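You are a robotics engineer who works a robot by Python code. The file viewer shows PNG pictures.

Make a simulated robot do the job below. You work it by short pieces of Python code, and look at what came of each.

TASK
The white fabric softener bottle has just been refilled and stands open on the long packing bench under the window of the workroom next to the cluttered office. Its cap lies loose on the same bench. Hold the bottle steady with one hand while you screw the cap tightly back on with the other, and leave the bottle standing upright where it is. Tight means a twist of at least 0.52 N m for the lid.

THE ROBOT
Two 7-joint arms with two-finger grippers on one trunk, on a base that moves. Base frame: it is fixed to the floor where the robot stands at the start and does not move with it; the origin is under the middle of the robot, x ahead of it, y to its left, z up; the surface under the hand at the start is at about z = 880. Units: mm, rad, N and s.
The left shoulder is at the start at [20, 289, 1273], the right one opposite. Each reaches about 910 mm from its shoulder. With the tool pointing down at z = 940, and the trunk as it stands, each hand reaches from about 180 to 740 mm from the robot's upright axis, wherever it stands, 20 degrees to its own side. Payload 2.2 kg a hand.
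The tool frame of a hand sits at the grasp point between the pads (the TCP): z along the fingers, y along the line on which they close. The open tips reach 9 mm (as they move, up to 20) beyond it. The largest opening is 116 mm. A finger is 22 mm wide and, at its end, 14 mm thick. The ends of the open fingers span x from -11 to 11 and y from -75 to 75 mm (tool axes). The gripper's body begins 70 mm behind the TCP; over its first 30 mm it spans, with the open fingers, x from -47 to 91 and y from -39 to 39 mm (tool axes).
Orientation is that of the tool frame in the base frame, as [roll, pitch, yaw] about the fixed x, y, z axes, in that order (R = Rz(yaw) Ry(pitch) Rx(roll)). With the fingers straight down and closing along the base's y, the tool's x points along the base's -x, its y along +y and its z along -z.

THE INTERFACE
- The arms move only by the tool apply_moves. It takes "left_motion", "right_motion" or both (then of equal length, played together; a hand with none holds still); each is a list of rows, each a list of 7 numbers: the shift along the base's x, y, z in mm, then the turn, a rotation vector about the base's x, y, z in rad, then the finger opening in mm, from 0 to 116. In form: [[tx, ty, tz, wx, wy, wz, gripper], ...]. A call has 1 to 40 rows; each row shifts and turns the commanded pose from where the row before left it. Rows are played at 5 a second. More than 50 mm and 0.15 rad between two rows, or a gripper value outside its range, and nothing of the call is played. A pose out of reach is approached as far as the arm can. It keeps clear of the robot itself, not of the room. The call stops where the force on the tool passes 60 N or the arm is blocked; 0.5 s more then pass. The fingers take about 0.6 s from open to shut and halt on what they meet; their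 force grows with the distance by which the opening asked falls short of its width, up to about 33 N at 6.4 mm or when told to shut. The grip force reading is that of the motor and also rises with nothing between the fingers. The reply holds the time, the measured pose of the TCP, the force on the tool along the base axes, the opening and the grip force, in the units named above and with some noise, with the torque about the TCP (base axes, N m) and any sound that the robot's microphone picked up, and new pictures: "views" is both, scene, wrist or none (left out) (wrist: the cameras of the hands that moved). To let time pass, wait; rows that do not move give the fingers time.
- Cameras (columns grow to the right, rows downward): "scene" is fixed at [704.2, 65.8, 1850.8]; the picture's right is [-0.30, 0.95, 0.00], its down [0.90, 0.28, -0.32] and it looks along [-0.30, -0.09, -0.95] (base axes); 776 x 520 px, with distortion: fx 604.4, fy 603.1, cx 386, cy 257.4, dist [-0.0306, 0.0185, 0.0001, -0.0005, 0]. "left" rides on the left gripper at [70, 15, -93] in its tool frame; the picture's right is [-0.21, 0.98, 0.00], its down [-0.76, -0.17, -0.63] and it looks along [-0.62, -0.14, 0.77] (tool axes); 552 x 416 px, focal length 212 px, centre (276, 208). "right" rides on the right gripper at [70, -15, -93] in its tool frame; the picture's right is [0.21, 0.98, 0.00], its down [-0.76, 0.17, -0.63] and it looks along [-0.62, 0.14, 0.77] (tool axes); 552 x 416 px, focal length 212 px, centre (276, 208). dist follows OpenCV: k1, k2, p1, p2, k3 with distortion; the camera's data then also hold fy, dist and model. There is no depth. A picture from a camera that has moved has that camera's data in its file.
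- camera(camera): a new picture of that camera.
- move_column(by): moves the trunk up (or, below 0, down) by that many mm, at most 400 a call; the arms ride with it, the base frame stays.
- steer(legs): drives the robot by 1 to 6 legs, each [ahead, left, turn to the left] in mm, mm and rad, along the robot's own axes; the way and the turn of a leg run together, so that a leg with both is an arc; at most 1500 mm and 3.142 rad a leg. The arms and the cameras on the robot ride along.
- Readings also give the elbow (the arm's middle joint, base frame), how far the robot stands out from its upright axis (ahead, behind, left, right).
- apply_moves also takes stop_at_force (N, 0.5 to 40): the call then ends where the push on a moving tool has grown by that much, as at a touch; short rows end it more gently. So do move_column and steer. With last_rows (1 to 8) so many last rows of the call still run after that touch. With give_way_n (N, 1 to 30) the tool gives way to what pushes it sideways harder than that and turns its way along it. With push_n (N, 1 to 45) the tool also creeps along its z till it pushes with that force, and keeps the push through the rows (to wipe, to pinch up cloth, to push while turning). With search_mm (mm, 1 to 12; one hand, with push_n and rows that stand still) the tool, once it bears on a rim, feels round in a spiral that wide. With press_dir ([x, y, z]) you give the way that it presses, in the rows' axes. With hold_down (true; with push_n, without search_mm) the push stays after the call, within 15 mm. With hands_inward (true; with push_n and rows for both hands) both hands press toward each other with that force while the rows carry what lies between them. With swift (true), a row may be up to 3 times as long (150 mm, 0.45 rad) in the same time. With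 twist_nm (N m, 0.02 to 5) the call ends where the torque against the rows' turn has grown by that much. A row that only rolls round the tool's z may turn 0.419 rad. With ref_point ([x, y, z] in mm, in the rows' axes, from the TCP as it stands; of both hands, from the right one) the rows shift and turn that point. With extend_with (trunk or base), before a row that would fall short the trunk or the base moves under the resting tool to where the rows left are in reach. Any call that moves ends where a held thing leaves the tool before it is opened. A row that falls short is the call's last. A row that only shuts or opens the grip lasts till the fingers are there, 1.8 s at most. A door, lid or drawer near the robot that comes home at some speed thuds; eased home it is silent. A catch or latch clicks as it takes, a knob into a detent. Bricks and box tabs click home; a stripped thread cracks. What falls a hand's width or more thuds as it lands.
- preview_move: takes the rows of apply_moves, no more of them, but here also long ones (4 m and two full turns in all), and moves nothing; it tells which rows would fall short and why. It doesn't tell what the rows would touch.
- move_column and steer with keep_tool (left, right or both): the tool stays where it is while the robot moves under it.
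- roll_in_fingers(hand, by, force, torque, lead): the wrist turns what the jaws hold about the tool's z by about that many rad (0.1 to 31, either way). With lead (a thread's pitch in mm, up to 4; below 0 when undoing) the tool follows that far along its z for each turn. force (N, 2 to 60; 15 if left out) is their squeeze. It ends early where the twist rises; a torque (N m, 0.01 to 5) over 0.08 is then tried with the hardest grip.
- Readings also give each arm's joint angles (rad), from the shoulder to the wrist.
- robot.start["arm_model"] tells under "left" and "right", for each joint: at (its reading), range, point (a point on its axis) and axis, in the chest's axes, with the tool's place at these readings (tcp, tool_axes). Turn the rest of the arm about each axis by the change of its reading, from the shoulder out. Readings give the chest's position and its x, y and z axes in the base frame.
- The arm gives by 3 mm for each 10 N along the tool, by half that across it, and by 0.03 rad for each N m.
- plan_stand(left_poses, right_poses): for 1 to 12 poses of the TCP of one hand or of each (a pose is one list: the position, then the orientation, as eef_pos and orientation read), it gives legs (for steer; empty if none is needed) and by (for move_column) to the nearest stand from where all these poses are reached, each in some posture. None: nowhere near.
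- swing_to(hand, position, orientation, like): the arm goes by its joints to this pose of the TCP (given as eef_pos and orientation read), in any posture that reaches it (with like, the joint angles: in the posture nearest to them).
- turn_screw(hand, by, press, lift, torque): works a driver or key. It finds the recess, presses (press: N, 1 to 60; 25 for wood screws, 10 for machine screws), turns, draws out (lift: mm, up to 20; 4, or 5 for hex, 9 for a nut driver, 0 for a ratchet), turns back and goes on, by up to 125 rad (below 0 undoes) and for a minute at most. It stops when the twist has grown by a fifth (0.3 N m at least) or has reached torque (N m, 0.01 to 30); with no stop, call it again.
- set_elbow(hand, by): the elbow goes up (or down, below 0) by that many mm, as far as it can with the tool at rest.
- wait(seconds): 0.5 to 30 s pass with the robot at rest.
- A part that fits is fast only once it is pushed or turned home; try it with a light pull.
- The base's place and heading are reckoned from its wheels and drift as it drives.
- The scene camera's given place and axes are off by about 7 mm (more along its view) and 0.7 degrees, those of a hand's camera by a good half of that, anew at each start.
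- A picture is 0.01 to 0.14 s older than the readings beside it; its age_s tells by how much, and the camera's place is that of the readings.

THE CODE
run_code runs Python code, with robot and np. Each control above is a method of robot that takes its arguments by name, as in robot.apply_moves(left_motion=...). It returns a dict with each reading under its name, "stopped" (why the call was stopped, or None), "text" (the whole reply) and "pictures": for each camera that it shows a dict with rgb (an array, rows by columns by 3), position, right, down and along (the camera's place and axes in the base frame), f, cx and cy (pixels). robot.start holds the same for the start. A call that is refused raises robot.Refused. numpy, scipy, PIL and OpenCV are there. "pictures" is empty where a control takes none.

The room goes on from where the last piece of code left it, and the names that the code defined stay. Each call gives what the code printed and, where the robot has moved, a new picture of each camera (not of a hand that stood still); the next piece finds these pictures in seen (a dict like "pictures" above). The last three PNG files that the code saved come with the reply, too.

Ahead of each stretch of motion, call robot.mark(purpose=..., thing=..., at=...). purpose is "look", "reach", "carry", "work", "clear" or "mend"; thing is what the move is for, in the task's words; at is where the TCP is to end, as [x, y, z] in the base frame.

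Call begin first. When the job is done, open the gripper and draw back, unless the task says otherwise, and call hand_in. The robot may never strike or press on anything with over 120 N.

Request:
begin()

```text
The code runs in /workdir/runs/start0.
time: 0.0
left_eef_pos: [385.1, 115.5, 1353.1]
left_orientation: [-3.141, -0.001, -3.14]
left_force: [-0.4, -0.8, 0.6]
left_moment: [0.02, 0.0, 0.0]
left_grip_width: 114.5
left_grip_force: 0.0
left_joint angles: [2.777, 0.297, 0.88, 1.765, -0.476, -1.381, 0.918]
left_elbow: [166.5, 373.0, 1596.7]
right_eef_pos: [378.6, -134.1, 1355.4]
right_orientation: [3.141, -0.002, -3.141]
right_force: [-0.8, 0.6, -0.1]
right_moment: [-0.05, -0.01, 0.01]
right_grip_width: 114.3
right_grip_force: 0.0
right_joint angles: [2.967, 0.176, 0.62, 1.805, -0.255, -1.3, 0.668]
right_elbow: [108.3, -335.8, 1624.7]
trunk travel left (down, up): [-417.0, 73.0]
robot x, y, heading: [-0.9, 0.6, -0.0]
stands out: [439.0, 275.0, 447.0, 404.0]
chest position: [3.9, 1.1, 1272.4]
chest axes: [[1.0, 0.0, -0.0029], [0.0, 1.0, -0.0001], [0.0029, 0.0001, 1.0]]
at 0 s; pictures: scene, right, left
```

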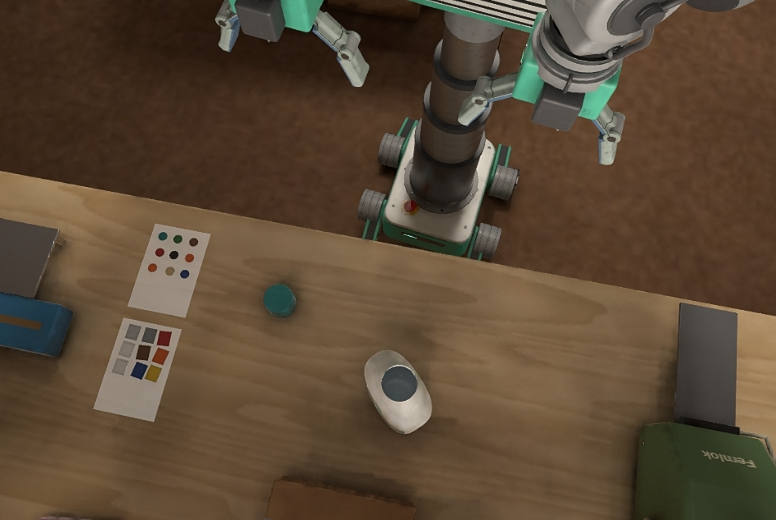

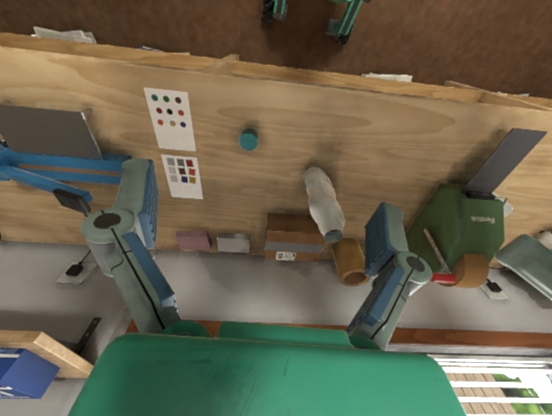

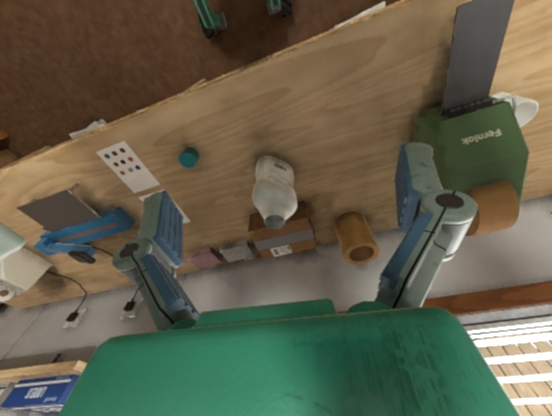

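```python
from PIL import Image
import cv2
S=robot.start
print(S.keys())
P=S['pictures']
for k,p in P.items():
    print(k,{a:b for a,b in p.items() if a!='rgb'})
print(S['arm_model'])
def crop(p,x0,y0,x1,y1,s,name):
    im=Image.fromarray(p['rgb']).crop((x0,y0,x1,y1)).resize(((x1-x0)*s,(y1-y0)*s),Image.BICUBIC); im.save(name)
crop(P['scene'],240,260,460,460,5,'a.png')
crop(P['right'],220,110,380,270,6,'b.png')
crop(P['left'],160,120,320,250,6,'c.png')
```

```text
dict_keys(['stopped', 'text', 'time', 'left_eef_pos', 'left_orientation', 'left_force', 'left_moment', 'left_grip_width', 'left_grip_force', 'left_joint angles', 'left_elbow', 'right_eef_pos', 'right_orientation', 'right_force', 'right_moment', 'right_grip_width', 'right_grip_force', 'right_joint angles', 'right_elbow', 'trunk travel left (down, up)', 'robot x, y, heading', 'stands out', 'chest position', 'chest axes', 'pictures', 'arm_model'])
scene {'position': array([ 704.2,   65.8, 1850.8]), 'right': array([-0.297 ,  0.9549,  0.    ]), 'down': array([ 0.9049,  0.2814, -0.3193]), 'along': array([-0.3049, -0.0948, -0.9477]), 'f': 604.4, 'cx': 386.0, 'cy': 257.4, 'fy': 603.1, 'dist': array([-0.0306,  0.0185,  0.0001, -0.0005,  0.    ]), 'model': 'radial', 'age_s': 0.086}
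right {'position': array([ 307.1, -150.6, 1449.1]), 'right': array([-0.2155,  0.9765, -0.0012]), 'down': array([0.7578, 0.168 , 0.6305]), 'along': array([ 0.6159,  0.1349, -0.7762]), 'f': 212.0, 'cx': 276.0, 'cy': 208.0, 'age_s': 0.076}
left {'position': array([ 315.9,  131.8, 1446.8]), 'right': array([0.2137, 0.9769, 0.0022]), 'down': array([ 0.7561, -0.1669,  0.6327]), 'along': array([ 0.6185, -0.1335, -0.7743]), 'f': 212.0, 'cx': 276.0, 'cy': 208.0, 'age_s': 0.098}
{'left': {'at': [2.77752, 0.29618, 0.88052, 1.764, -0.47647, -1.38038, 0.91804], 'range': [[-1.15192, 2.96706], [-0.40143, 2.56563], [-2.56563, 2.56563], [0.03491, 2.51327], [-2.86234, 2.86234], [-2.00713, 2.00713], [-3.00197, 3.00197]], 'point': [[16.4, 215.5, 1.1], [16.4, 288.4, 1.1], [53.3, 320.3, 98.8], [160.5, 371.6, 326.3], [239.2, 292.2, 333.7], [375.8, 114.1, 291.1], [376.1, 114.1, 236.1]], 'axis': [[0.0, -1.0, -0.0001], [-0.9354, 0.0, 0.3535], [-0.3381, -0.2917, -0.8947], [0.6556, 0.6091, -0.4463], [-0.5977, 0.7798, 0.1862], [-0.7942, -0.6076, -0.0048], [-0.0057, -0.0005, 1.0]], 'slides': [False, False, False, False, False, False, False], 'tcp': [377.0, 114.2, 83.5], 'tool_axes': [[-1.0, -0.0004, -0.0057], [-0.0004, 1.0, 0.0005], [0.0057, 0.0005, -1.0]]}, 'right': {'at': [2.96671, 0.17575, 0.61959, 1.80467, -0.25429, -1.30097, 0.66759], 'range': [[-1.15192, 2.96706], [-0.40143, 2.56563], [-2.56563, 2.56563], [0.03491, 2.51327], [-2.86234, 2.86234], [-2.00713, 2.00713], [-3.00197, 3.00197]], 'point': [[16.4, -215.8, 1.1], [16.4, -288.7, 1.0], [34.8, -307.8, 107.0], [103.3, -334.6, 352.9], [195.9, -271.6, 353.9], [369.1, -135.2, 293.8], [369.4, -135.2, 238.8]], 'axis': [[0.0, -1.0, -0.0001], [0.9852, 0.0, -0.1712], [0.1685, -0.175, 0.97], [-0.5477, 0.8016, 0.2398], [0.7581, 0.5967, -0.263], [0.6191,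 -0.7853, 0.003], [0.0047, -0.0001, -1.0]], 'slides': [False, False, False, False, False, False, False], 'tcp': [370.1, -135.3, 86.2], 'tool_axes': [[-1.0, -0.0001, -0.0047], [-0.0001, 1.0, -0.0001], [0.0047, -0.0001, -1.0]]}}
at 0 s; pictures: a.png, b.png, c.png
```

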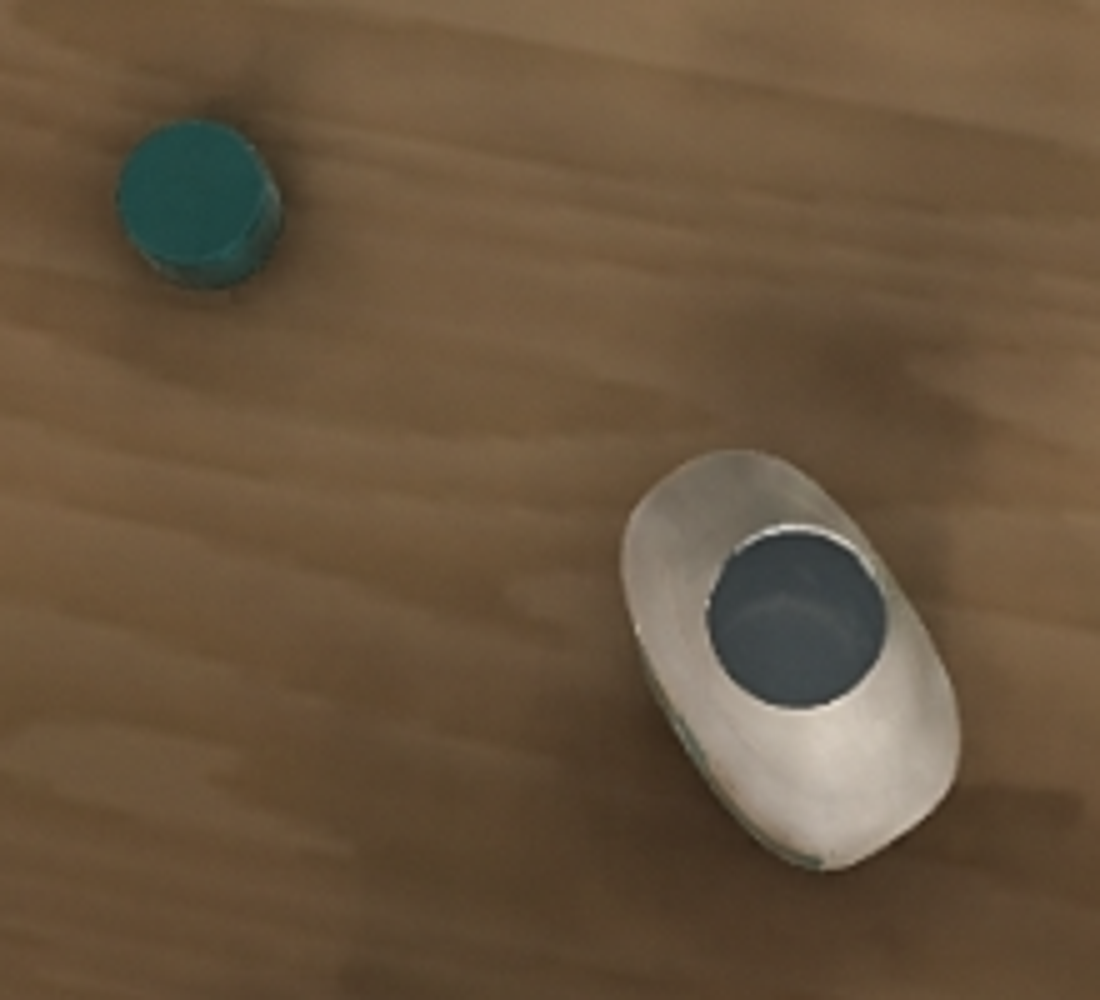

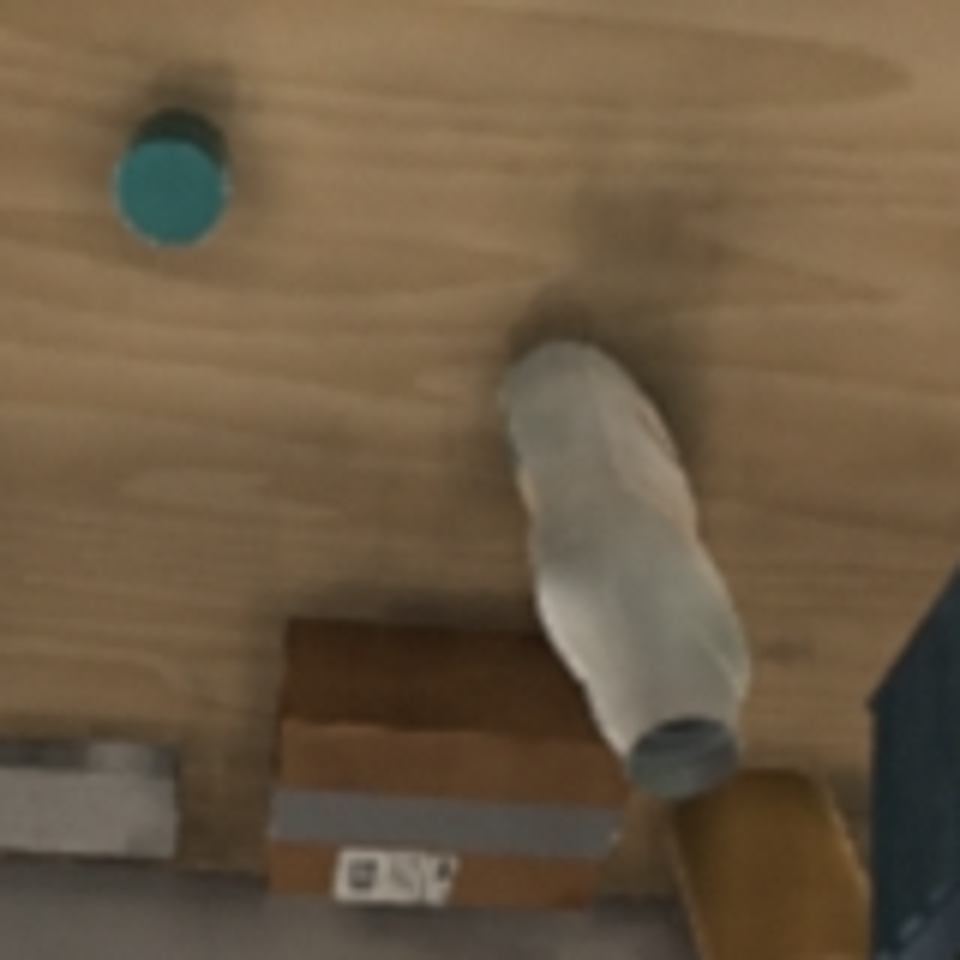

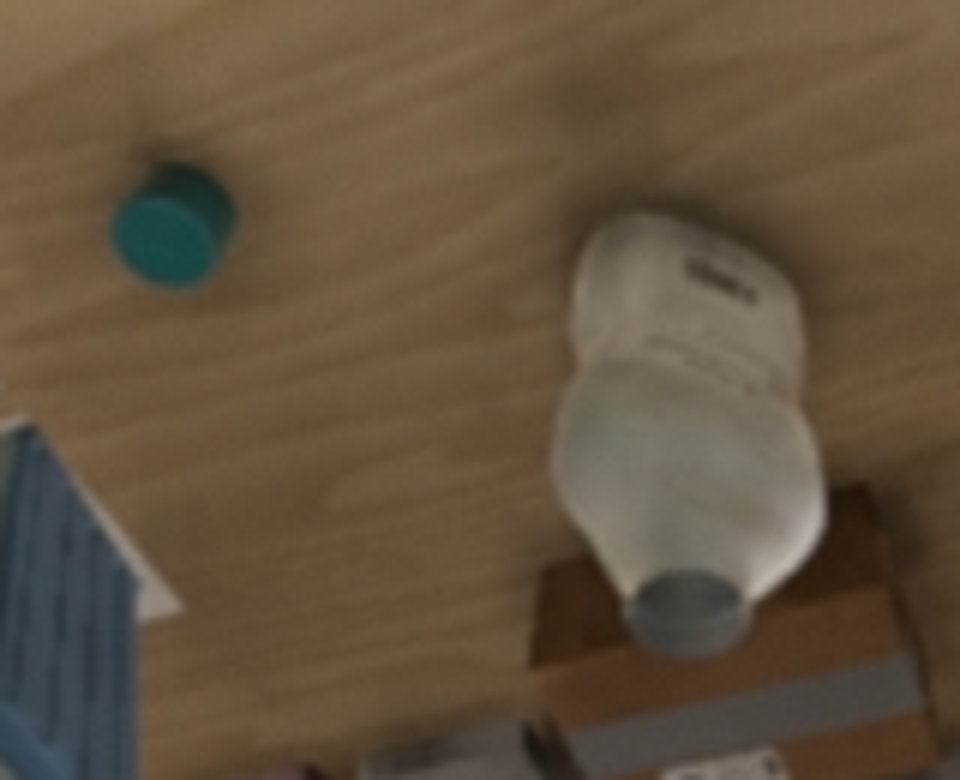

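```python
from scipy.spatial.transform import Rotation as Rot
def ray(p,u,v):
    if 'dist' in p:
        K=np.array([[p['f'],0,p['cx']],[0,p['fy'],p['cy']],[0,0,1]])
        x,y=cv2.undistortPoints(np.array([[[u,v]]],float),K,np.array(p['dist']))[0,0]
    else:
        x=(u-p['cx'])/p['f']; y=(v-p['cy'])/p['f']
    d=p['right']*x+p['down']*y+p['along']; return np.array(p['position'],float),d/np.linalg.norm(d)
def proj(p,X):
    X=np.atleast_2d(X)-p['position']
    x=X@p['right']/(X@p['along']); y=X@p['down']/(X@p['along'])
    if 'dist' in p:
        k1,k2,p1,p2,k3=p['dist']; r2=x*x+y*y; c=1+k1*r2+k2*r2*r2
        x,y=x*c+2*p1*x*y+p2*(r2+2*x*x), y*c+p1*(r2+2*y*y)+2*p2*x*y
        return np.c_[p['f']*x+p['cx'],p['fy']*y+p['cy']]
    return np.c_[p['f']*x+p['cx'],p['f']*y+p['cy']]
def tri(rs):
    A=np.zeros((3,3));b=np.zeros(3)
    for o,d in rs:
        M=np.eye(3)-np.outer(d,d);A+=M;b+=M@o
    X=np.linalg.solve(A,b)
    return X,[round(float(np.linalg.norm(np.cross(X-o,d))),1) for o,d in rs]
def atz(p,u,v,z):
    o,d=ray(p,u,v); return o+d*(z-o[2])/d[2]
np.set_printoptions(precision=2,suppress=True)
cap=[ray(P['scene'],240+193/5,260+191/5),ray(P['right'],220+172/6,110+191/6),ray(P['left'],160+165/6,120+240/6)]
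neck=[ray(P['scene'],240+797/5,260+617/5),ray(P['right'],220+683/6,110+757/6),ray(P['left'],160+688/6,120+614/6)]
for r in (cap,neck):
    print(tri(r),tri(r[1:]))
C,_=tri(cap);N,_=tri(neck)
print('cap d',np.linalg.norm(atz(P['scene'],240+118/5,260+191/5,C[2])-atz(P['scene'],240+268/5,260+191/5,C[2])))
print('neck d',np.linalg.norm(atz(P['scene'],240+706/5,260+617/5,N[2])-atz(P['scene'],240+888/5,260+617/5,N[2])))
for z in (880,1000,1040):
  print(z,[atz(P['scene'],240+u/5,260+v/5,z) for u,v in [(690,462),(880,848),(672,735),(890,590)]])
print([atz(P['left'],160+u/6,120+v/6,880) for u,v in [(640,212),(790,275),(590,240),(190,165)]])
print([atz(P['right'],220+u/6,110+v/6,880) for u,v in [(560,340),(500,390),(670,430),(178,110)]])
```

```text
(array([ 525.1 , -169.32,  913.94]), [5.6, 7.5, 7.9]) (array([ 537.71, -175.37,  888.32]), [3.8, 3.8])
(array([ 619.34,   57.05, 1115.77]), [4.1, 5.6, 6.3]) (array([ 633.14,   60.43, 1102.66]), [2.1, 2.1])
cap d 48.08864963649508
neck d 43.69634203149941
880 [array([550.19,   4.44, 880.  ]), array([647.49,  96.91, 880.  ]), array([633.92,  24.96, 880.  ]), array([570.36,  77.49, 880.  ])]
1000 [array([ 569.23,   12.03, 1000.  ]), array([ 654.5 ,   93.06, 1000.  ]), array([ 642.61,   30.01, 1000.  ]), array([ 586.9 ,   76.05, 1000.  ])]
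1040 [array([ 575.57,   14.55, 1040.  ]), array([ 656.84,   91.78, 1040.  ]), array([ 645.51,   31.69, 1040.  ]), array([ 592.42,   75.57, 1040.  ])]
[array([572.2 ,  49.63, 880.  ]), array([620.66, 114.1 , 880.  ]), array([581.16,  22.41, 880.  ]), array([ 504.32, -149.59,  880.  ])]
[array([579.33,  22.85, 880.  ]), array([613.06,   2.1 , 880.  ]), array([616.79,  96.02, 880.  ]), array([ 508.17, -178.42,  880.  ])]
at 0 s; pictures: none, as the robot has not moved
```

```python
def ortho(p,z=880,x0=380,x1=800,y0=-520,y1=420,s=1.0):
    xs=np.arange(x0,x1,s);ys=np.arange(y0,y1,s)
    X,Y=np.meshgrid(xs,ys,indexing='ij')
    W=np.c_[X.ravel(),Y.ravel(),np.full(X.size,z)]
    uv=proj(p,W).astype(np.float32)-0.5
    uv[(W-p['position'])@p['along']<10]=-100
    return cv2.remap(p['rgb'],uv[:,0].reshape(X.shape),uv[:,1].reshape(X.shape),cv2.INTER_CUBIC)
def avg(cam,n=6):
    ps=[robot.camera(camera=cam)['pictures'][cam] for i in range(n)]
    q=dict(ps[0]); q['rgb']=np.clip(np.mean([p['rgb'].astype(float) for p in ps],0)+.5,0,255).astype(np.uint8)
    for k in ('position','right','down','along'): q[k]=np.mean([p[k] for p in ps],0)
    print(cam,np.std([p['position'] for p in ps],0),q['position'])
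    return q
V0={c:avg(c) for c in ('scene','left','right')}
O=[ortho(V0[c]) for c in V0]
Image.fromarray(np.vstack(O)).save('a.png')
crop(V0['scene'],340,330,460,450,8,'b.png')
crop(V0['left'],235,145,315,240,10,'c.png')
```

```text
scene [0. 0. 0.] [ 704.2   65.8 1850.8]
left [0. 0. 0.] [ 315.9  131.8 1446.8]
right [0. 0. 0.] [ 307.1 -150.6 1449.1]
at 0 s; pictures: a.png, b.png, c.png
```

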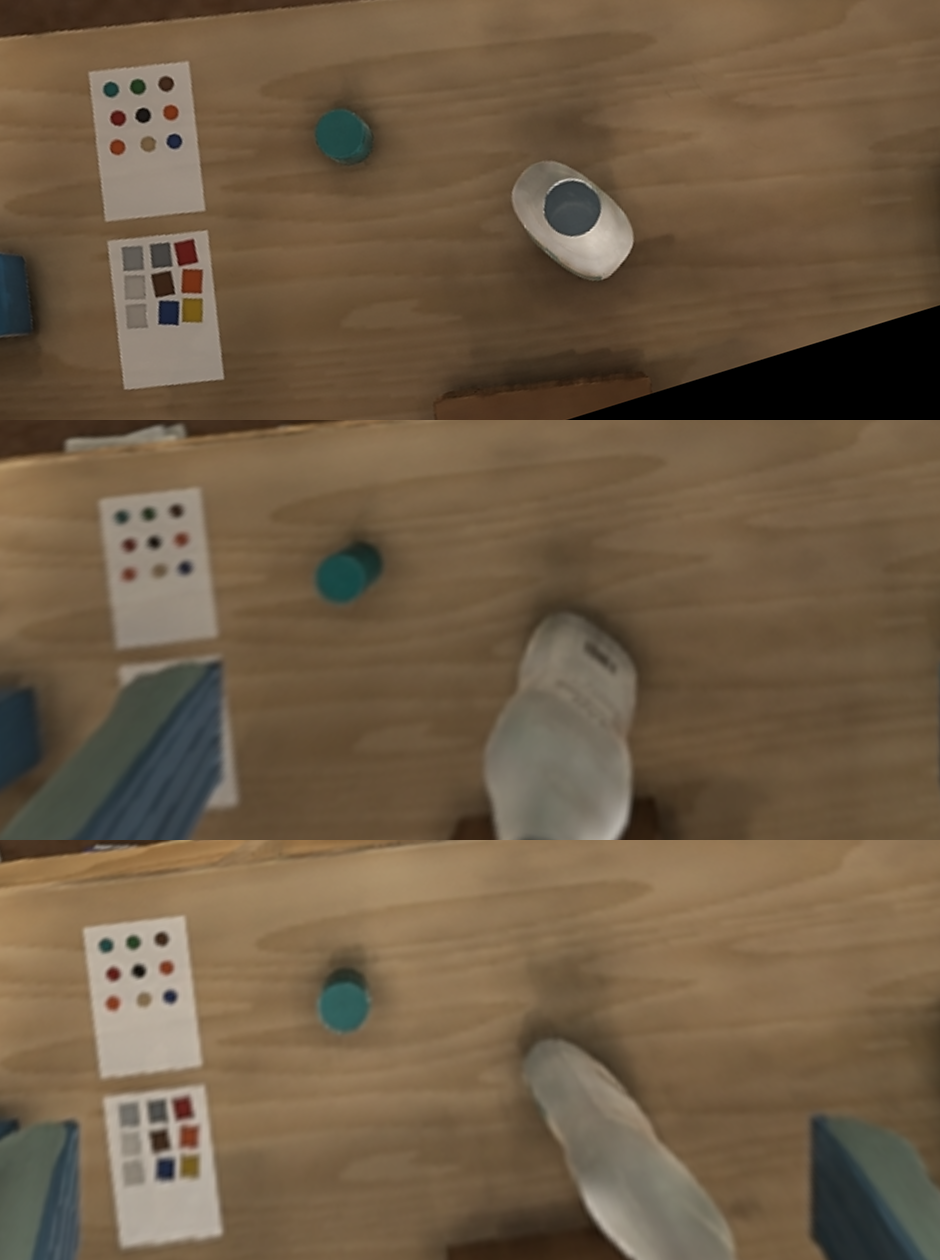

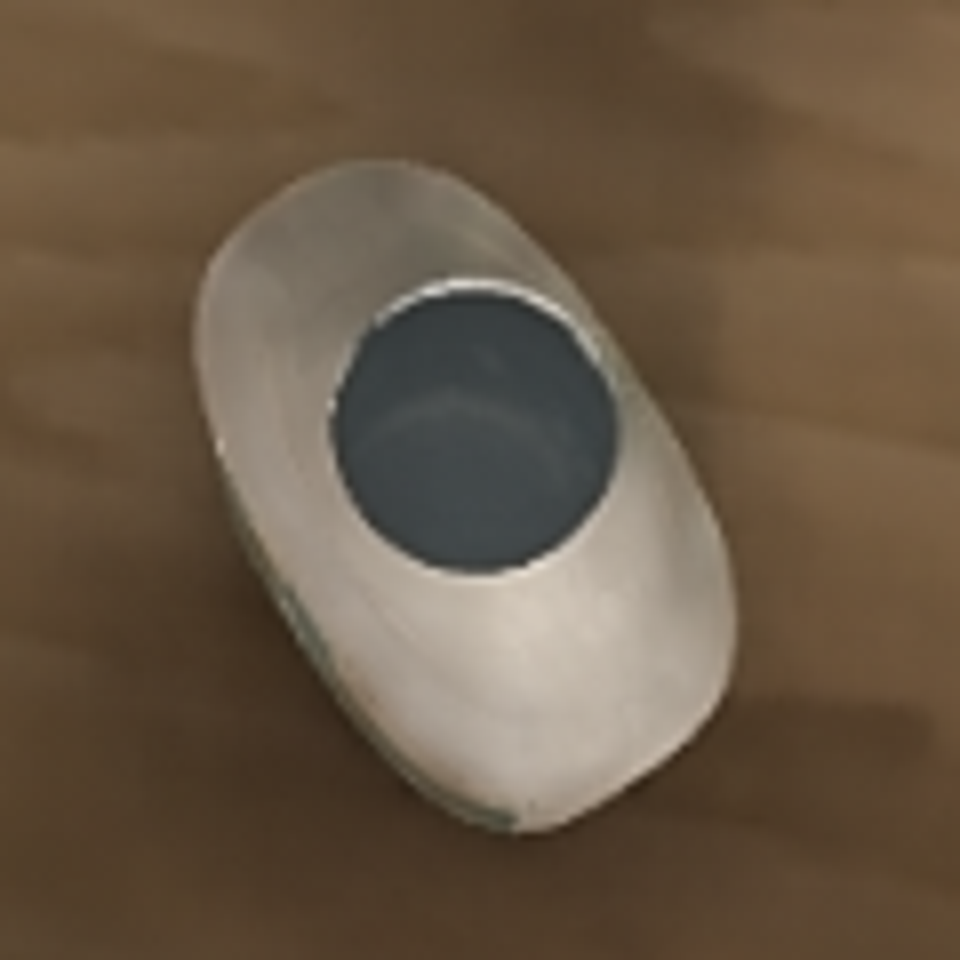

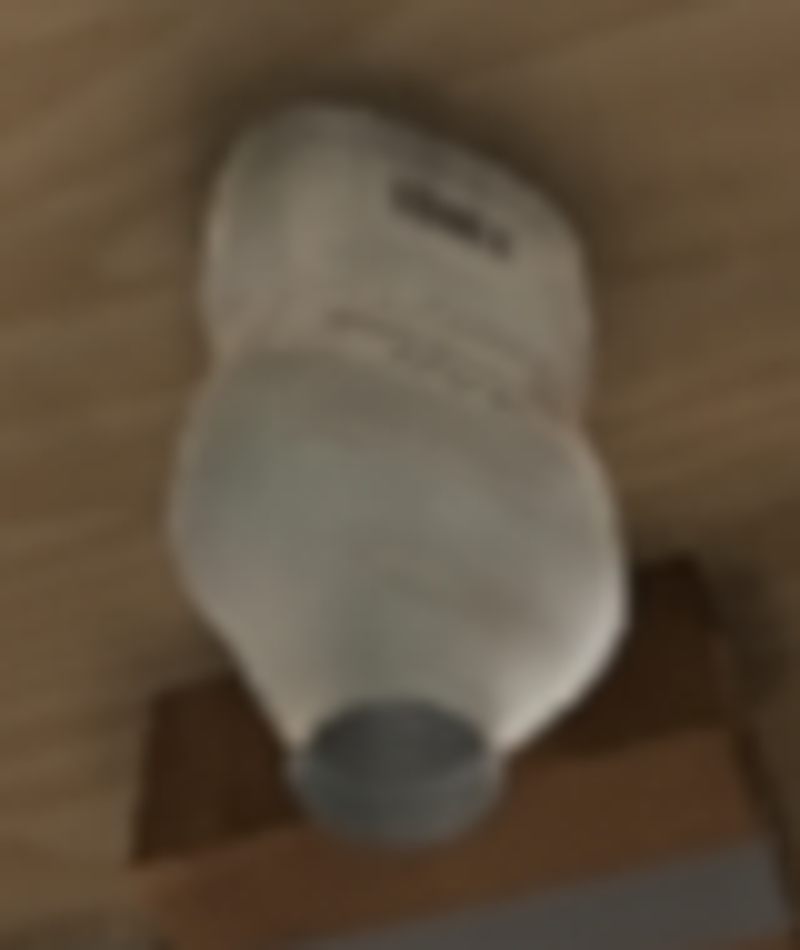

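```python
from scipy.optimize import least_squares
CAL={c:np.zeros(6) for c in ('scene','left','right')}; ZT=880.
def cor(p,c,cal=None):
    e=(cal or CAL)[c]; q=dict(p)
    R=np.c_[p['right'],p['down'],p['along']]
    U,_,Vt=np.linalg.svd(R);R=U@Vt
    q['position']=p['position']+R@e[:3]; R2=R@Rot.from_rotvec(e[3:]).as_matrix()
    q['right'],q['down'],q['along']=R2.T; return q
X0,Y0=380,-520
def bp(o,a=1.5,b=7):
    g=np.log(o.astype(np.float32).mean(2)+8); return cv2.GaussianBlur(g,(0,0),a)-cv2.GaussianBlur(g,(0,0),b)
def woodmask(o):
    f=cv2.GaussianBlur(o,(0,0),1).astype(float)+1
    rg=f[...,0]/f[...,1]; gb=f[...,1]/f[...,2]
    m=(rg>1.14)&(rg<1.42)&(gb>1.22)&(gb<1.7)&(f[...,0]>55)
    return m
def match(pa,ca,pb,cb,h=28,sr=22,step=28,thr=0.8):
    qa,qb=cor(pa,ca),cor(pb,cb)
    oa,ob=ortho(qa,ZT),ortho(qb,ZT); A,B=bp(oa),bp(ob); ma,mb=woodmask(oa),woodmask(ob)
    for m,o in ((ma,oa),(mb,ob)):
        card=np.zeros_like(m);card[50:232,75:225]=True
        m|=card&(o.sum(2)>0)
    out=[]
    for i in range(h+sr,A.shape[0]-h-sr,step):
      for j in range(h+sr,A.shape[1]-h-sr,step):
        if i-h<45-0.085*j: continue
        if ma[i-h-4:i+h+4,j-h-4:j+h+4].mean()<0.995: continue
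        r=cv2.matchTemplate(B[i-h-sr:i+h+sr+1,j-h-sr:j+h+sr+1],A[i-h:i+h+1,j-h:j+h+1],cv2.TM_CCOEFF_NORMED)
        a,b=np.unravel_index(r.argmax(),r.shape)
        if r[a,b]<thr or min(a,b)<1 or max(a,b)>2*sr-1: continue
        ii,jj=i+a-sr,j+b-sr
        if mb[max(ii-h-4,0):ii+h+4,max(jj-h-4,0):jj+h+4].mean()<0.995: continue
        g=np.array([r[a+1,b]-r[a-1,b],r[a,b+1]-r[a,b-1]])/2
        H=np.array([[r[a+1,b]+r[a-1,b]-2*r[a,b],0],[0,r[a,b+1]+r[a,b-1]-2*r[a,b]]]);H[0,1]=H[1,0]=(r[a+1,b+1]+r[a-1,b-1]-r[a+1,b-1]-r[a-1,b+1])/4
        w,v=np.linalg.eigh(-H)
        if w[0]<=1e-4: continue
        d=-np.linalg.solve(H,g)
        if np.abs(d).max()>2: continue
        sig=np.sqrt(0.25**2+0.1*(1.01-r[a,b])/w)
        Wm=(v/sig).T
        ua=proj(qa,[X0+i,Y0+j,ZT])[0]; ub=proj(qb,[X0+ii+d[0],Y0+jj+d[1],ZT])[0]
        out.append((ua,ub,Wm))
    return dict(pa=pa,ca=ca,pb=pb,cb=cb,ua=np.array([o[0] for o in out]),ub=np.array([o[1] for o in out]),W=np.array([o[2] for o in out]))
def atzs(p,uv,z):
    uv=np.asarray(uv,float)
    if 'dist' in p:
        K=np.array([[p['f'],0,p['cx']],[0,p['fy'],p['cy']],[0,0,1]])
        xy=cv2.undistortPoints(uv[:,None,:],K,np.array(p['dist']))[:,0]
    else: xy=(uv-[p['cx'],p['cy']])/p['f']
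    d=xy[:,:1]*p['right']+xy[:,1:]*p['down']+p['along']
    return p['position']+d*((z-p['position'][2])/d[:,2:])
def unpack(x): return {'scene':x[0:6]*[1,1,1,.001,.001,.001],'left':x[6:12]*[1,1,1,.001,.001,.001],'right':x[12:18]*[1,1,1,.001,.001,.001]},880+x[18]
PRI=np.array([4,4,7,7,7,7]+[2.5,2.5,3.5,4,4,4]*2+[4.])
def mres(M,cal,z):
    r=[]
    for m in M:
        if len(m['ua'])==0: continue
        d=(atzs(cor(m['pa'],m['ca'],cal),m['ua'],z)-atzs(cor(m['pb'],m['cb'],cal),m['ub'],z))[:,:2]
        r.append(np.einsum('nij,nj->ni',m['W'],d).ravel())
    return np.concatenate(r)
def rob(r): return np.sign(r)*np.sqrt(2*np.log1p(r*r/2))
def BA(M):
    global CAL,ZT
    f=lambda x: np.r_[rob(mres(M,*unpack(x))),x/PRI]
    s=least_squares(f,np.zeros(19))
    CAL,ZT=unpack(s.x); sd=np.sqrt(np.diag(np.linalg.inv(s.jac.T@s.jac)))
    print('n',[len(m['ua']) for m in M],'med',np.median(np.abs(s.fun)));print(s.x[:18].reshape(3,6),ZT);print(sd)
for it in range(2):
    M0=[match(V0[a],a,V0[b],b,sr=22 if it==0 else 6) for a,b in (('scene','left'),('scene','right'),('left','right'))]
    BA(M0)
Q={c:cor(V0[c],c) for c in V0}
cap=[ray(Q['scene'],240+193/5,260+191/5),ray(Q['right'],220+172/6,110+191/6),ray(Q['left'],160+165/6,120+240/6)]
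neck=[ray(Q['scene'],240+797/5,260+617/5),ray(Q['right'],220+683/6,110+757/6),ray(Q['left'],160+688/6,120+614/6)]
print(tri(cap),tri(neck))
```

```text
n [204, 196, 196] med 0.3237704709545674
[[ -0.44  -1.71  -4.01 -12.6    1.29  -7.95]
 [ -3.47   1.81   4.12 -10.17  -0.26  -0.9 ]
 [  4.5   -1.46   1.75  -7.57   4.6    5.95]] 883.614783702427
[2.09 2.37 3.91 1.62 1.75 2.38 1.79 1.67 2.22 0.75 1.76 1.95 1.82 1.69
 2.24 0.79 1.78 1.96 3.18]
n [228, 219, 224] med 0.30857732826011114
[[ -0.76  -1.66  -3.98 -12.51   1.67  -7.99]
 [ -3.22   1.61   4.06 -10.64  -0.59  -0.94]
 [  4.33  -1.43   1.76  -7.71   4.96   6.06]] 883.8771526715252
[2.02 2.3  3.9  1.44 1.55 2.38 1.78 1.66 2.21 0.69 1.73 1.95 1.81 1.68
 2.24 0.69 1.75 1.96 3.17]
(array([ 531.8 , -165.7 ,  915.98]), [0.4, 0.1, 0.3]) (array([ 623.44,   59.11, 1118.58]), [0.2, 0.1, 0.3])
at 0 s; pictures: none, as the robot has not moved
```

```python
C,_=tri(cap);N,_=tri(neck)
out=[(380,158),(290,185),(215,255),(194,345),(217,450),(285,610),(370,740),(450,808),(525,832),(590,810),(690,740),(730,680),(735,590),(690,470),(600,335),(510,220),(450,173)]
uv=np.array(out)/8+[340,330]
for z in (930,1040):
    W=atzs(Q['scene'],uv,z); print(z,cv2.minAreaRect(W[:,:2].astype(np.float32)),cv2.fitEllipse(W[:,:2].astype(np.float32)))
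def overlay(p,curves,box,s,name):
    x0,y0,x1,y1=box
    im=np.array(Image.fromarray(p['rgb']).crop(box).resize(((x1-x0)*s,(y1-y0)*s),Image.BICUBIC))
    for c in curves:
        for u,v in (proj(p,c)-[x0,y0])*s: cv2.circle(im,(int(u),int(v)),1,(255,0,0),-1)
    if name: Image.fromarray(im).save(name)
    return im
def ring(c,a,b=None,ang=0,n=2,k=60):
    b=b or a;t=np.linspace(0,2*np.pi,k,endpoint=False)
    x=a*np.sign(np.cos(t))*np.abs(np.cos(t))**(2/n);y=b*np.sign(np.sin(t))*np.abs(np.sin(t))**(2/n)
    return np.array(c)+np.c_[x*np.cos(ang)-y*np.sin(ang),x*np.sin(ang)+y*np.cos(ang),0*t]
ang=np.radians(44)
cs=[ring(N,22),ring([N[0],N[1],890],54,31,ang,2.6),ring([N[0],N[1],980],48,28,ang,2.6),ring([N[0],N[1],1040],56,32,ang,2.6)]
a=overlay(Q['left'],cs,(235,145,315,240),8,None);b=overlay(Q['right'],cs,(285,155,365,250),8,None)
Image.fromarray(np.hstack([a,b])).save('a.png')
AM=S['arm_model']
def fk(h,q,st=S):
    m=AM[h];R=np.eye(3);t=np.zeros(3);pts=[]
    for i in range(7):
        p=np.array(m['point'][i]);pts.append(R@p+t)
        Ri=Rot.from_rotvec(np.array(m['axis'][i])*(q[i]-m['at'][i])).as_matrix()
        t=R@(p-Ri@p)+t;R=R@Ri
    Cc=np.array(st['chest axes']).T;c=np.array(st['chest position'])
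    return Cc@(R@m['tcp']+t)+c, Cc@R@np.array(m['tool_axes']).T, np.array(pts)@Cc.T+c
def ik(h,p,R,q0,st=S):
    rg=np.array(AM[h]['range']);q0=np.clip(q0,rg[:,0]+1e-3,rg[:,1]-1e-3)
    def f(q):
        a,B,_=fk(h,q,st);return np.r_[a-p,300*Rot.from_matrix(B@R.T).as_rotvec(),2*(q-q0)]
    s=least_squares(f,q0,bounds=(rg[:,0],rg[:,1]));return s.x,np.linalg.norm(s.fun[:6])
def pose(st,h): return np.array(st[h+'_eef_pos']),Rot.from_euler('xyz',st[h+'_orientation']).as_matrix()
RD=np.diag([-1.,1,-1])
def Rz(a): return Rot.from_rotvec([0,0,a]).as_matrix()
def Ry(a): return Rot.from_rotvec([0,a,0]).as_matrix()
def sim(h,wps,st=S):
    q=np.array(st[h+'_joint angles']);p,R=pose(st,h)
    for p1,R1 in wps:
        w=Rot.from_matrix(R1@R.T).as_rotvec()
        for s in np.linspace(0,1,9)[1:]:
            q,e=ik(h,p+(np.array(p1)-p)*s,Rot.from_rotvec(w*s).as_matrix()@R,q,st)
        p,R=np.array(p1),R1;pts=fk(h,q,st)[2]
        print(h,p,q,round(e,1),'elbow',pts[3],'wrist',pts[5])
for yaw in (0,1.0):
    sim('left',[([532,-166,1000],Rz(yaw)@RD),([532,-166,905],Rz(yaw)@RD),([560,-100,1170],Rz(yaw+.4)@RD),([623,59,1125],Rz(yaw+.8)@RD)])
u=np.array([np.cos(ang),np.sin(ang),0])
for pit in (10,20):
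    RR=Rz(ang)@Ry(-np.radians(90-pit))@RD
    G=np.array([N[0],N[1],1000])-8*u
    sim('right',[([400,-400,1150],RR),(G-110*u,RR),(G,RR)])
```

```text
930 ((613.9956665039062, 56.64672088623047), (127.18647766113281, 77.81047821044922), 51.501495361328125) ((614.73046875, 58.70148468017578), (82.27753448486328, 135.994140625), 137.48020935058594)
1040 ((624.7138671875, 57.637939453125), (112.06320190429688, 68.55831146240234), 51.50151443481445) ((625.3612670898438, 59.44839859008789), (72.49420928955078, 119.82360076904297), 137.48023986816406)
left [ 532 -166 1000] [ 1.46 -0.4   1.54  0.67 -1.65 -1.49  1.07] 5.3 elbow [ 340.89  118.61 1235.28] wrist [ 528.41 -160.67 1207.92]
left [ 532 -166  905] [ 1.26 -0.4   1.57  0.62 -1.84 -1.38  1.04] 15.1 elbow [ 328.09  118.59 1175.99] wrist [ 521.4  -151.21 1114.79]
left [ 560 -100 1170] [ 1.67 -0.26  1.77  0.76 -1.63 -1.76  1.42] 0.0 elbow [ 361.42  165.65 1315.17] wrist [ 560.   -100.01 1377.6 ]
left [ 623   59 1125] [ 1.58  0.1   1.75  0.97 -1.67 -1.73  1.67] 0.0 elbow [ 385.45  293.54 1283.04] wrist [ 623.01   58.99 1332.6 ]
left [ 532 -166 1000] [ 1.46 -0.4   1.54  0.67 -1.65 -1.49  2.07] 5.3 elbow [ 340.89  118.61 1235.27] wrist [ 528.43 -160.66 1207.92]
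left [ 532 -166  905] [ 1.26 -0.4   1.57  0.62 -1.84 -1.38  2.04] 15.2 elbow [ 328.1   118.59 1176.  ] wrist [ 521.41 -151.2  1114.8 ]
left [ 560 -100 1170] [ 1.67 -0.26  1.77  0.76 -1.63 -1.76  2.42] 0.0 elbow [ 361.4   165.61 1315.18] wrist [ 560.03 -100.01 1377.6 ]
left [ 623   59 1125] [ 1.58  0.1   1.75  0.97 -1.67 -1.73  2.67] 0.0 elbow [ 385.45  293.52 1283.05] wrist [ 623.04   59.   1332.6 ]
right [ 400 -400 1150] [ 2.78  2.39  0.64  2.26 -1.32 -0.95 -0.69] 0.0 elbow [ -44.82 -549.6  1027.19] wrist [ 252.84 -541.92 1186.07]
right [ 538.55  -22.86 1000.  ] [ 2.97  2.57 -0.47  2.24 -2.61 -0.3  -0.11] 169.3 elbow [  -6.8  -473.96  960.29] wrist [ 255.76 -265.63  999.83]
right [ 617.68   53.55 1000.  ] [ 2.97  2.57 -0.5   2.22 -2.69 -0.25 -0.05] 277.4 elbow [  -7.34 -473.23  959.91] wrist [ 252.32 -259.79  990.21]
right [ 400 -400 1150] [ 2.77  2.26  0.66  2.29 -1.4  -1.   -0.53] 0.0 elbow [ -35.47 -581.66 1063.82] wrist [ 259.58 -535.41 1221.01]
right [ 538.55  -22.86 1000.  ] [ 2.97  2.57 -0.45  2.28 -2.65 -0.45 -0.07] 179.4 elbow [  -6.49 -474.41  960.53] wrist [ 254.09 -266.84 1014.54]
right [ 617.68   53.55 1000.  ] [ 2.97  2.57 -0.49  2.25 -2.7  -0.37 -0.03] 285.3 elbow [  -7.11 -473.54  960.06] wrist [ 251.48 -260.51 1000.7 ]
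at 0 s; pictures: a.png
```

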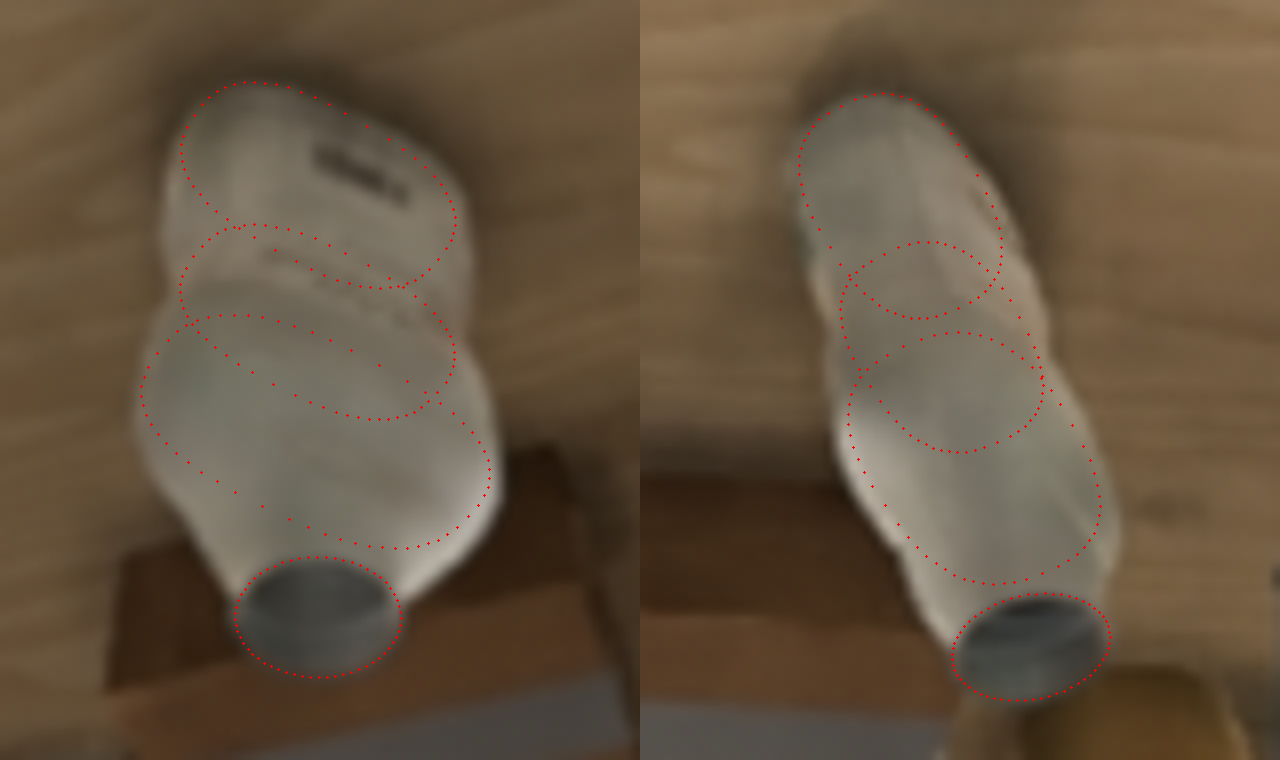

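```python
def seg(p0,R0,p1,R1,g,n=None,dmax=45,amax=0.14):
    d=np.array(p1,float)-p0;w=Rot.from_matrix(R1@R0.T).as_rotvec()
    n=n or int(max(1,np.ceil(np.linalg.norm(d)/dmax),np.ceil(np.linalg.norm(w)/amax)))
    return [[*map(float,d/n),*map(float,w/n),float(g)] for i in range(n)]
def rows(h,wps,g,st,**k):
    p,R=pose(st,h);r=[]
    for p1,R1 in wps:
        r+=seg(p,R,p1,R1,g,**k);p,R=np.array(p1,float),R1
    return r
ang=np.radians(46);u=np.array([np.cos(ang),np.sin(ang),0])
yaw=1.0
print(robot.preview_move(left_motion=rows('left',[([532,-166,1000],Rz(yaw)@RD),([532,-166,905],Rz(yaw)@RD),([560,-100,1170],Rz(yaw+.4)@RD),([623,59,1125],Rz(yaw+.8)@RD)],80,S))['text'])
def p6(p,R): return [*map(float,p),*map(float,Rot.from_matrix(R).as_euler('xyz'))]
for pit in (10,25):
    RR=Rz(ang)@Ry(-np.radians(90-pit))@RD
    G=np.array([N[0],N[1],1000])-8*u
    print(robot.preview_move(right_motion=rows('right',[(G-130*u,RR),(G,RR)],114,S))['text'])
    print(robot.plan_stand(left_poses=[p6([532,-166,905],Rz(yaw)@RD),p6([623,59,1125],Rz(1.8)@RD)],right_poses=[p6(G-130*u,RR),p6(G,RR)]))
    sim('right',[(G-200*u,RR),(G-110*u,RR),(G,RR)])
    sim('right',[([560,-330,1150],Rz(.3)@Ry(-1)@RD),(G-110*u,RR),(G,RR)])
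```

```text
left hand would fall short: row 11, 12, 13, 14 (row 11: joint 2 at its end (1 is at the shoulder); short by 8.0 mm and 0.017 rad; another posture of the arm reaches the last pose; with extend_with the robot looks for a place from which the rows are in reach)
every row is in reach
{'stopped': None, 'text': 'legs: [[75.0, -150.0, 0.0]]\nby: 0.0', 'legs': [[75.0, -150.0, 0.0]], 'by': 0.0, 'pictures': {}}
right [ 478.95  -90.51 1000.  ] [ 1.94 -0.18  0.03  2.12 -0.62  1.57 -0.08] 0.0 elbow [ 365.63 -220.58 1371.88] wrist [ 336.84 -237.51 1036.04]
right [ 541.47  -25.77 1000.  ] [ 1.94 -0.25  0.12  1.89 -0.52  1.35 -0.  ] 0.0 elbow [ 359.51 -193.04 1370.55] wrist [ 399.36 -172.77 1036.03]
right [ 617.88   53.35 1000.  ] [ 1.87 -0.33  0.17  1.53 -0.47  1.08  0.08] 0.0 elbow [ 356.35 -162.97 1343.98] wrist [ 475.78  -93.65 1036.03]
right [ 560 -330 1150] [ 2.58  0.18 -0.18  2.16 -0.74  0.65  0.26] 0.0 elbow [ 235.68 -358.62 1559.82] wrist [ 393.07 -381.54 1262.16]
right [ 541.47  -25.77 1000.  ] [ 1.92 -0.15  0.2   1.89 -0.57  1.29 -0.1 ] 0.0 elbow [ 368.07 -227.37 1367.61] wrist [ 399.36 -172.77 1036.04]
right [ 617.88   53.35 1000.  ] [ 1.85 -0.25  0.26  1.53 -0.52  1.03 -0.01] 0.0 elbow [ 365.81 -189.68 1340.31] wrist [ 475.78  -93.64 1036.03]
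every row is in reach
{'stopped': None, 'text': 'legs: [[75.0, -150.0, 0.0]]\nby: 0.0', 'legs': [[75.0, -150.0, 0.0]], 'by': 0.0, 'pictures': {}}
right [ 478.95  -90.51 1000.  ] [ 2.1  -0.2   0.07  2.17 -0.59  1.23 -0.02] 0.0 elbow [ 344.46 -214.2  1425.  ] wrist [ 348.17 -225.79 1087.73]
right [ 541.47  -25.77 1000.  ] [ 2.08 -0.27  0.15  1.93 -0.52  1.02  0.07] 0.0 elbow [ 340.28 -185.26 1416.9 ] wrist [ 410.68 -161.05 1087.72]
right [ 617.88   53.35 1000.  ] [ 1.99 -0.35  0.2   1.56 -0.52  0.75  0.17] 0.0 elbow [ 343.51 -157.8  1383.57] wrist [ 487.1   -81.93 1087.72]
right [ 560 -330 1150] [ 2.58  0.18 -0.18  2.16 -0.74  0.65  0.26] 0.0 elbow [ 235.68 -358.62 1559.82] wrist [ 393.07 -381.54 1262.16]
right [ 541.47  -25.77 1000.  ] [ 2.07 -0.22  0.19  1.93 -0.53  0.99  0.01] 0.0 elbow [ 345.32 -201.67 1416.33] wrist [ 410.68 -161.05 1087.72]
right [ 617.88   53.35 1000.  ] [ 1.98 -0.31  0.25  1.56 -0.52  0.73  0.11] 0.0 elbow [ 348.73 -170.62 1382.49] wrist [ 487.1   -81.93 1087.72]
at 0 s; pictures: scene
```

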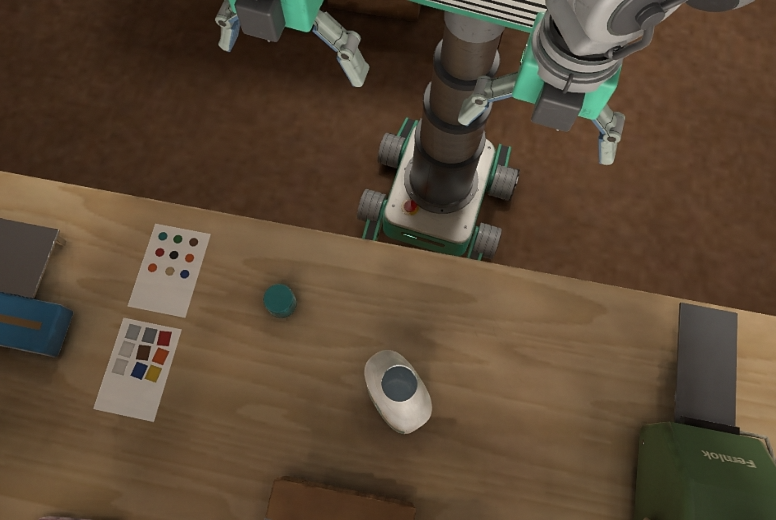

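```python
pit=12
RR=Rz(ang)@Ry(-np.radians(90-pit))@RD
for sh in ([0,-90],[50,-90]):
    st=dict(S);d=np.array([*sh,0])
    for k in ('chest position','left_eef_pos','right_eef_pos'): st[k]=np.array(S[k])+d
    print(sh)
    sim('left',[([532,-166,1000],Rz(yaw)@RD),([532,-166,905],Rz(yaw)@RD),([560,-100,1170],Rz(yaw+.4)@RD),([623,59,1125],Rz(yaw+.8)@RD)],st)
    sim('right',[(G-130*u,RR),(G,RR)],st)
print([atz(Q['scene'],a,b,100) for a,b in [(365,238),(493,260),(408,120),(510,148)]])
print([atz(Q['right'],a,b,100) for a,b in [(270,24),(343,42)]])
print([atz(Q['scene'],a,b,884) for a,b in [(100,190),(365,238),(600,284)]])
```

```text
[0, -90]
left [ 532 -166 1000] [ 1.99 -0.4   0.55  1.08 -0.44 -0.94  1.85] 0.0 elbow [ 331.67   42.27 1381.93] wrist [ 532.01 -165.99 1207.61]
left [ 532 -166  905] [ 1.75 -0.4   0.55  0.97 -0.62 -0.89  1.91] 0.0 elbow [ 348.61   42.38 1304.53] wrist [ 532.02 -166.01 1112.61]
left [ 560 -100 1170] [ 2.24 -0.2   0.66  1.12 -0.42 -1.2   2.14] 0.0 elbow [ 312.28  108.32 1473.12] wrist [ 560.03 -100.   1377.6 ]
left [ 623   59 1125] [ 2.17  0.01  0.46  1.15 -0.43 -1.11  2.26] 0.0 elbow [ 336.62  188.21 1455.79] wrist [ 623.03   59.01 1332.6 ]
right [ 527.57  -40.16 1000.  ] [ 1.97 -0.4   0.22  1.84 -0.35  1.26 -0.02] 0.0 elbow [ 338.42 -229.14 1374.44] wrist [ 386.43 -186.16 1043.15]
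right [ 617.88   53.35 1000.  ] [ 1.82 -0.4   0.32  1.35 -0.37  0.87 -0.05] 0.0 elbow [ 348.73 -226.35 1325.35] wrist [ 476.73  -92.65 1043.15]
[50, -90]
left [ 532 -166 1000] [ 2.1  -0.4   0.59  1.31 -0.45 -0.82  1.95] 0.0 elbow [ 366.87   41.34 1416.51] wrist [ 532.02 -166.   1207.61]
left [ 532 -166  905] [ 1.85 -0.4   0.57  1.22 -0.67 -0.76  2.06] 0.0 elbow [ 393.16   41.84 1339.36] wrist [ 532.02 -166.01 1112.61]
left [ 560 -100 1170] [ 2.35 -0.16  0.71  1.36 -0.45 -1.1   2.24] 0.0 elbow [ 341.56  123.   1505.82] wrist [ 560.03 -100.   1377.6 ]
left [ 623   59 1125] [ 2.29  0.05  0.47  1.41 -0.46 -0.99  2.35] 0.0 elbow [ 362.77  202.78 1492.27] wrist [ 623.03   59.01 1332.6 ]
right [ 527.57  -40.16 1000.  ] [ 1.98 -0.4   0.28  1.99 -0.3   1.36 -0.12] 0.0 elbow [ 386.38 -227.34 1378.13] wrist [ 386.43 -186.16 1043.16]
right [ 617.88   53.35 1000.  ] [ 1.87 -0.4   0.38  1.54 -0.29  0.98 -0.16] 0.0 elbow [ 394.73 -224.68 1342.73] wrist [ 476.73  -92.65 1043.15]
[array([ 121.49, -181.16,  100.  ]), array([ 70.09, 213.33, 100.  ]), array([-315.45, -176.21,  100.  ]), array([-318.39,  170.04,  100.  ])]
[array([ 277.69, -173.18,  100.  ]), array([266.19, 197.53, 100.  ])]
[array([ 438.43, -543.31,  884.  ]), array([381.76, -71.21, 884.  ]), array([339.45, 328.93, 884.  ])]
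at 0 s; pictures: none, as the robot has not moved
```

```python
from scipy.special import comb
def bez(ctrl,s):
    ctrl=np.array(ctrl,float);n=len(ctrl)-1
    return sum(comb(n,i)*s**i*(1-s)**(n-i)*ctrl[i] for i in range(n+1))
def ease(n):
    v=np.minimum(1,np.minimum(np.arange(n)+1,n-np.arange(n))/2.5);return np.r_[0,np.cumsum(v)/v.sum()]
def flow(ctrl,R0,R1,g0,g1,n=None,rend=1.0):
    w=Rot.from_matrix(R1@R0.T).as_rotvec()
    for m in ([n] if n else range(2,41)):
        s=ease(m);Pp=np.array([bez(ctrl,a) for a in s]);sr=np.minimum(1,s/rend)
        r=np.c_[np.diff(Pp,axis=0),np.outer(np.diff(sr),w),np.full(m,g1)]
        if np.linalg.norm(r[:,:3],axis=1).max()<47 and np.linalg.norm(r[:,3:6],axis=1).max()<0.145: return r.tolist()
    raise Exception('too long')
def show(r,*hs):
    print('t',r['time'],'stopped',r['stopped'])
    for h in hs: print(h,*[(k,r[h+'_'+k]) for k in ('eef_pos','orientation','force','moment','grip_width','grip_force','joint angles','elbow')])
robot.mark(purpose='reach',thing='cap',at=[532,-166,905])
r=robot.steer(legs=[[0,-90,0]]);print(r['text'])
V1={c:avg(c,4) for c in ('left','right')}
pl,Rl=pose(r,'left');pr,Rr=pose(r,'right')
RL1=Rz(1.3)@RD
Rhalf=Rot.from_rotvec(0.5*Rot.from_matrix(RR@RD.T).as_rotvec()).as_matrix()@RD
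L=flow([pl,[520,-70,1230],[532,-166,990]],Rl,RL1,114,80)
Rm=flow([pr,[440,-320,1290]],Rr,Rhalf,114,114,n=len(L))
pv=robot.preview_move(left_motion=L,right_motion=Rm)['text'];print(len(L),pv)
if r['stopped'] is None and 'every row' in pv:
    r=robot.apply_moves(left_motion=L,right_motion=Rm);print(r['text'])
```

```text
time: 1.8
left_eef_pos: [384.2, 19.3, 1352.7]
left_orientation: [3.139, -0.002, -3.141]
left_force: [-1.2, -0.7, -0.9]
left_moment: [0.04, -0.03, -0.01]
left_grip_width: 114.5
left_grip_force: 0.0
left_joint angles: [2.775, 0.29, 0.883, 1.759, -0.475, -1.382, 0.92]
left_elbow: [166.3, 278.2, 1595.9]
right_eef_pos: [377.6, -230.3, 1354.8]
right_orientation: [3.138, -0.002, 3.141]
right_force: [-0.1, -1.1, -0.2]
right_moment: [0.06, 0.03, 0.01]
right_grip_width: 114.3
right_grip_force: 0.1
right_joint angles: [2.967, 0.182, 0.616, 1.808, -0.257, -1.302, 0.665]
right_elbow: [105.0, -428.6, 1627.0]
trunk travel left (down, up): [-417.0, 73.0]
robot x, y, heading: [2.9, -89.2, -0.002]
stands out: [439.0, 279.0, 442.0, 409.0]
chest position: [2.7, -93.3, 1272.9]
chest axes: [[1.0, 0.0001, -0.0029], [-0.0001, 1.0, 0.0017], [0.0029, -0.0017, 1.0]]
left [0. 0. 0.] [ 315.4   35.3 1446.6]
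right [0. 0. 0.] [ 306.4 -246.2 1449.7]
12 every row is in reach
time: 5.3
left_eef_pos: [531.3, -162.8, 989.6]
left_orientation: [-3.14, 0.001, -1.847]
left_force: [-0.4, 0.3, -0.6]
left_moment: [0.03, 0.02, -0.05]
left_grip_width: 78.7
left_grip_force: 0.1
left_joint angles: [1.934, -0.305, 0.693, 1.131, -0.681, -0.96, 2.267]
left_elbow: [345.6, 67.4, 1368.6]
right_eef_pos: [440.2, -316.4, 1290.8]
right_orientation: [2.962, 0.673, -2.857]
right_force: [-0.2, -0.4, -0.3]
right_moment: [-0.04, 0.02, -0.04]
right_grip_width: 114.3
right_grip_force: 0.0
right_joint angles: [2.93, 0.792, 0.578, 2.269, -1.166, -0.649, 0.763]
right_elbow: [100.8, -627.1, 1528.4]
left joints allow a turn about the tool's z of: [5.411, -0.698]
right joints allow a turn about the tool's z of: [2.269, -3.84]
trunk travel left (down, up): [-417.0, 73.0]
robot x, y, heading: [2.9, -89.4, -0.002]
stands out: [589.0, 280.0, 357.0, 620.0]
chest position: [3.3, -93.8, 1272.6]
chest axes: [[1.0, 0.0001, -0.0037], [-0.0001, 1.0, 0.0027], [0.0037, -0.0027, 1.0]]
at 5 s; pictures: scene, right, left
```

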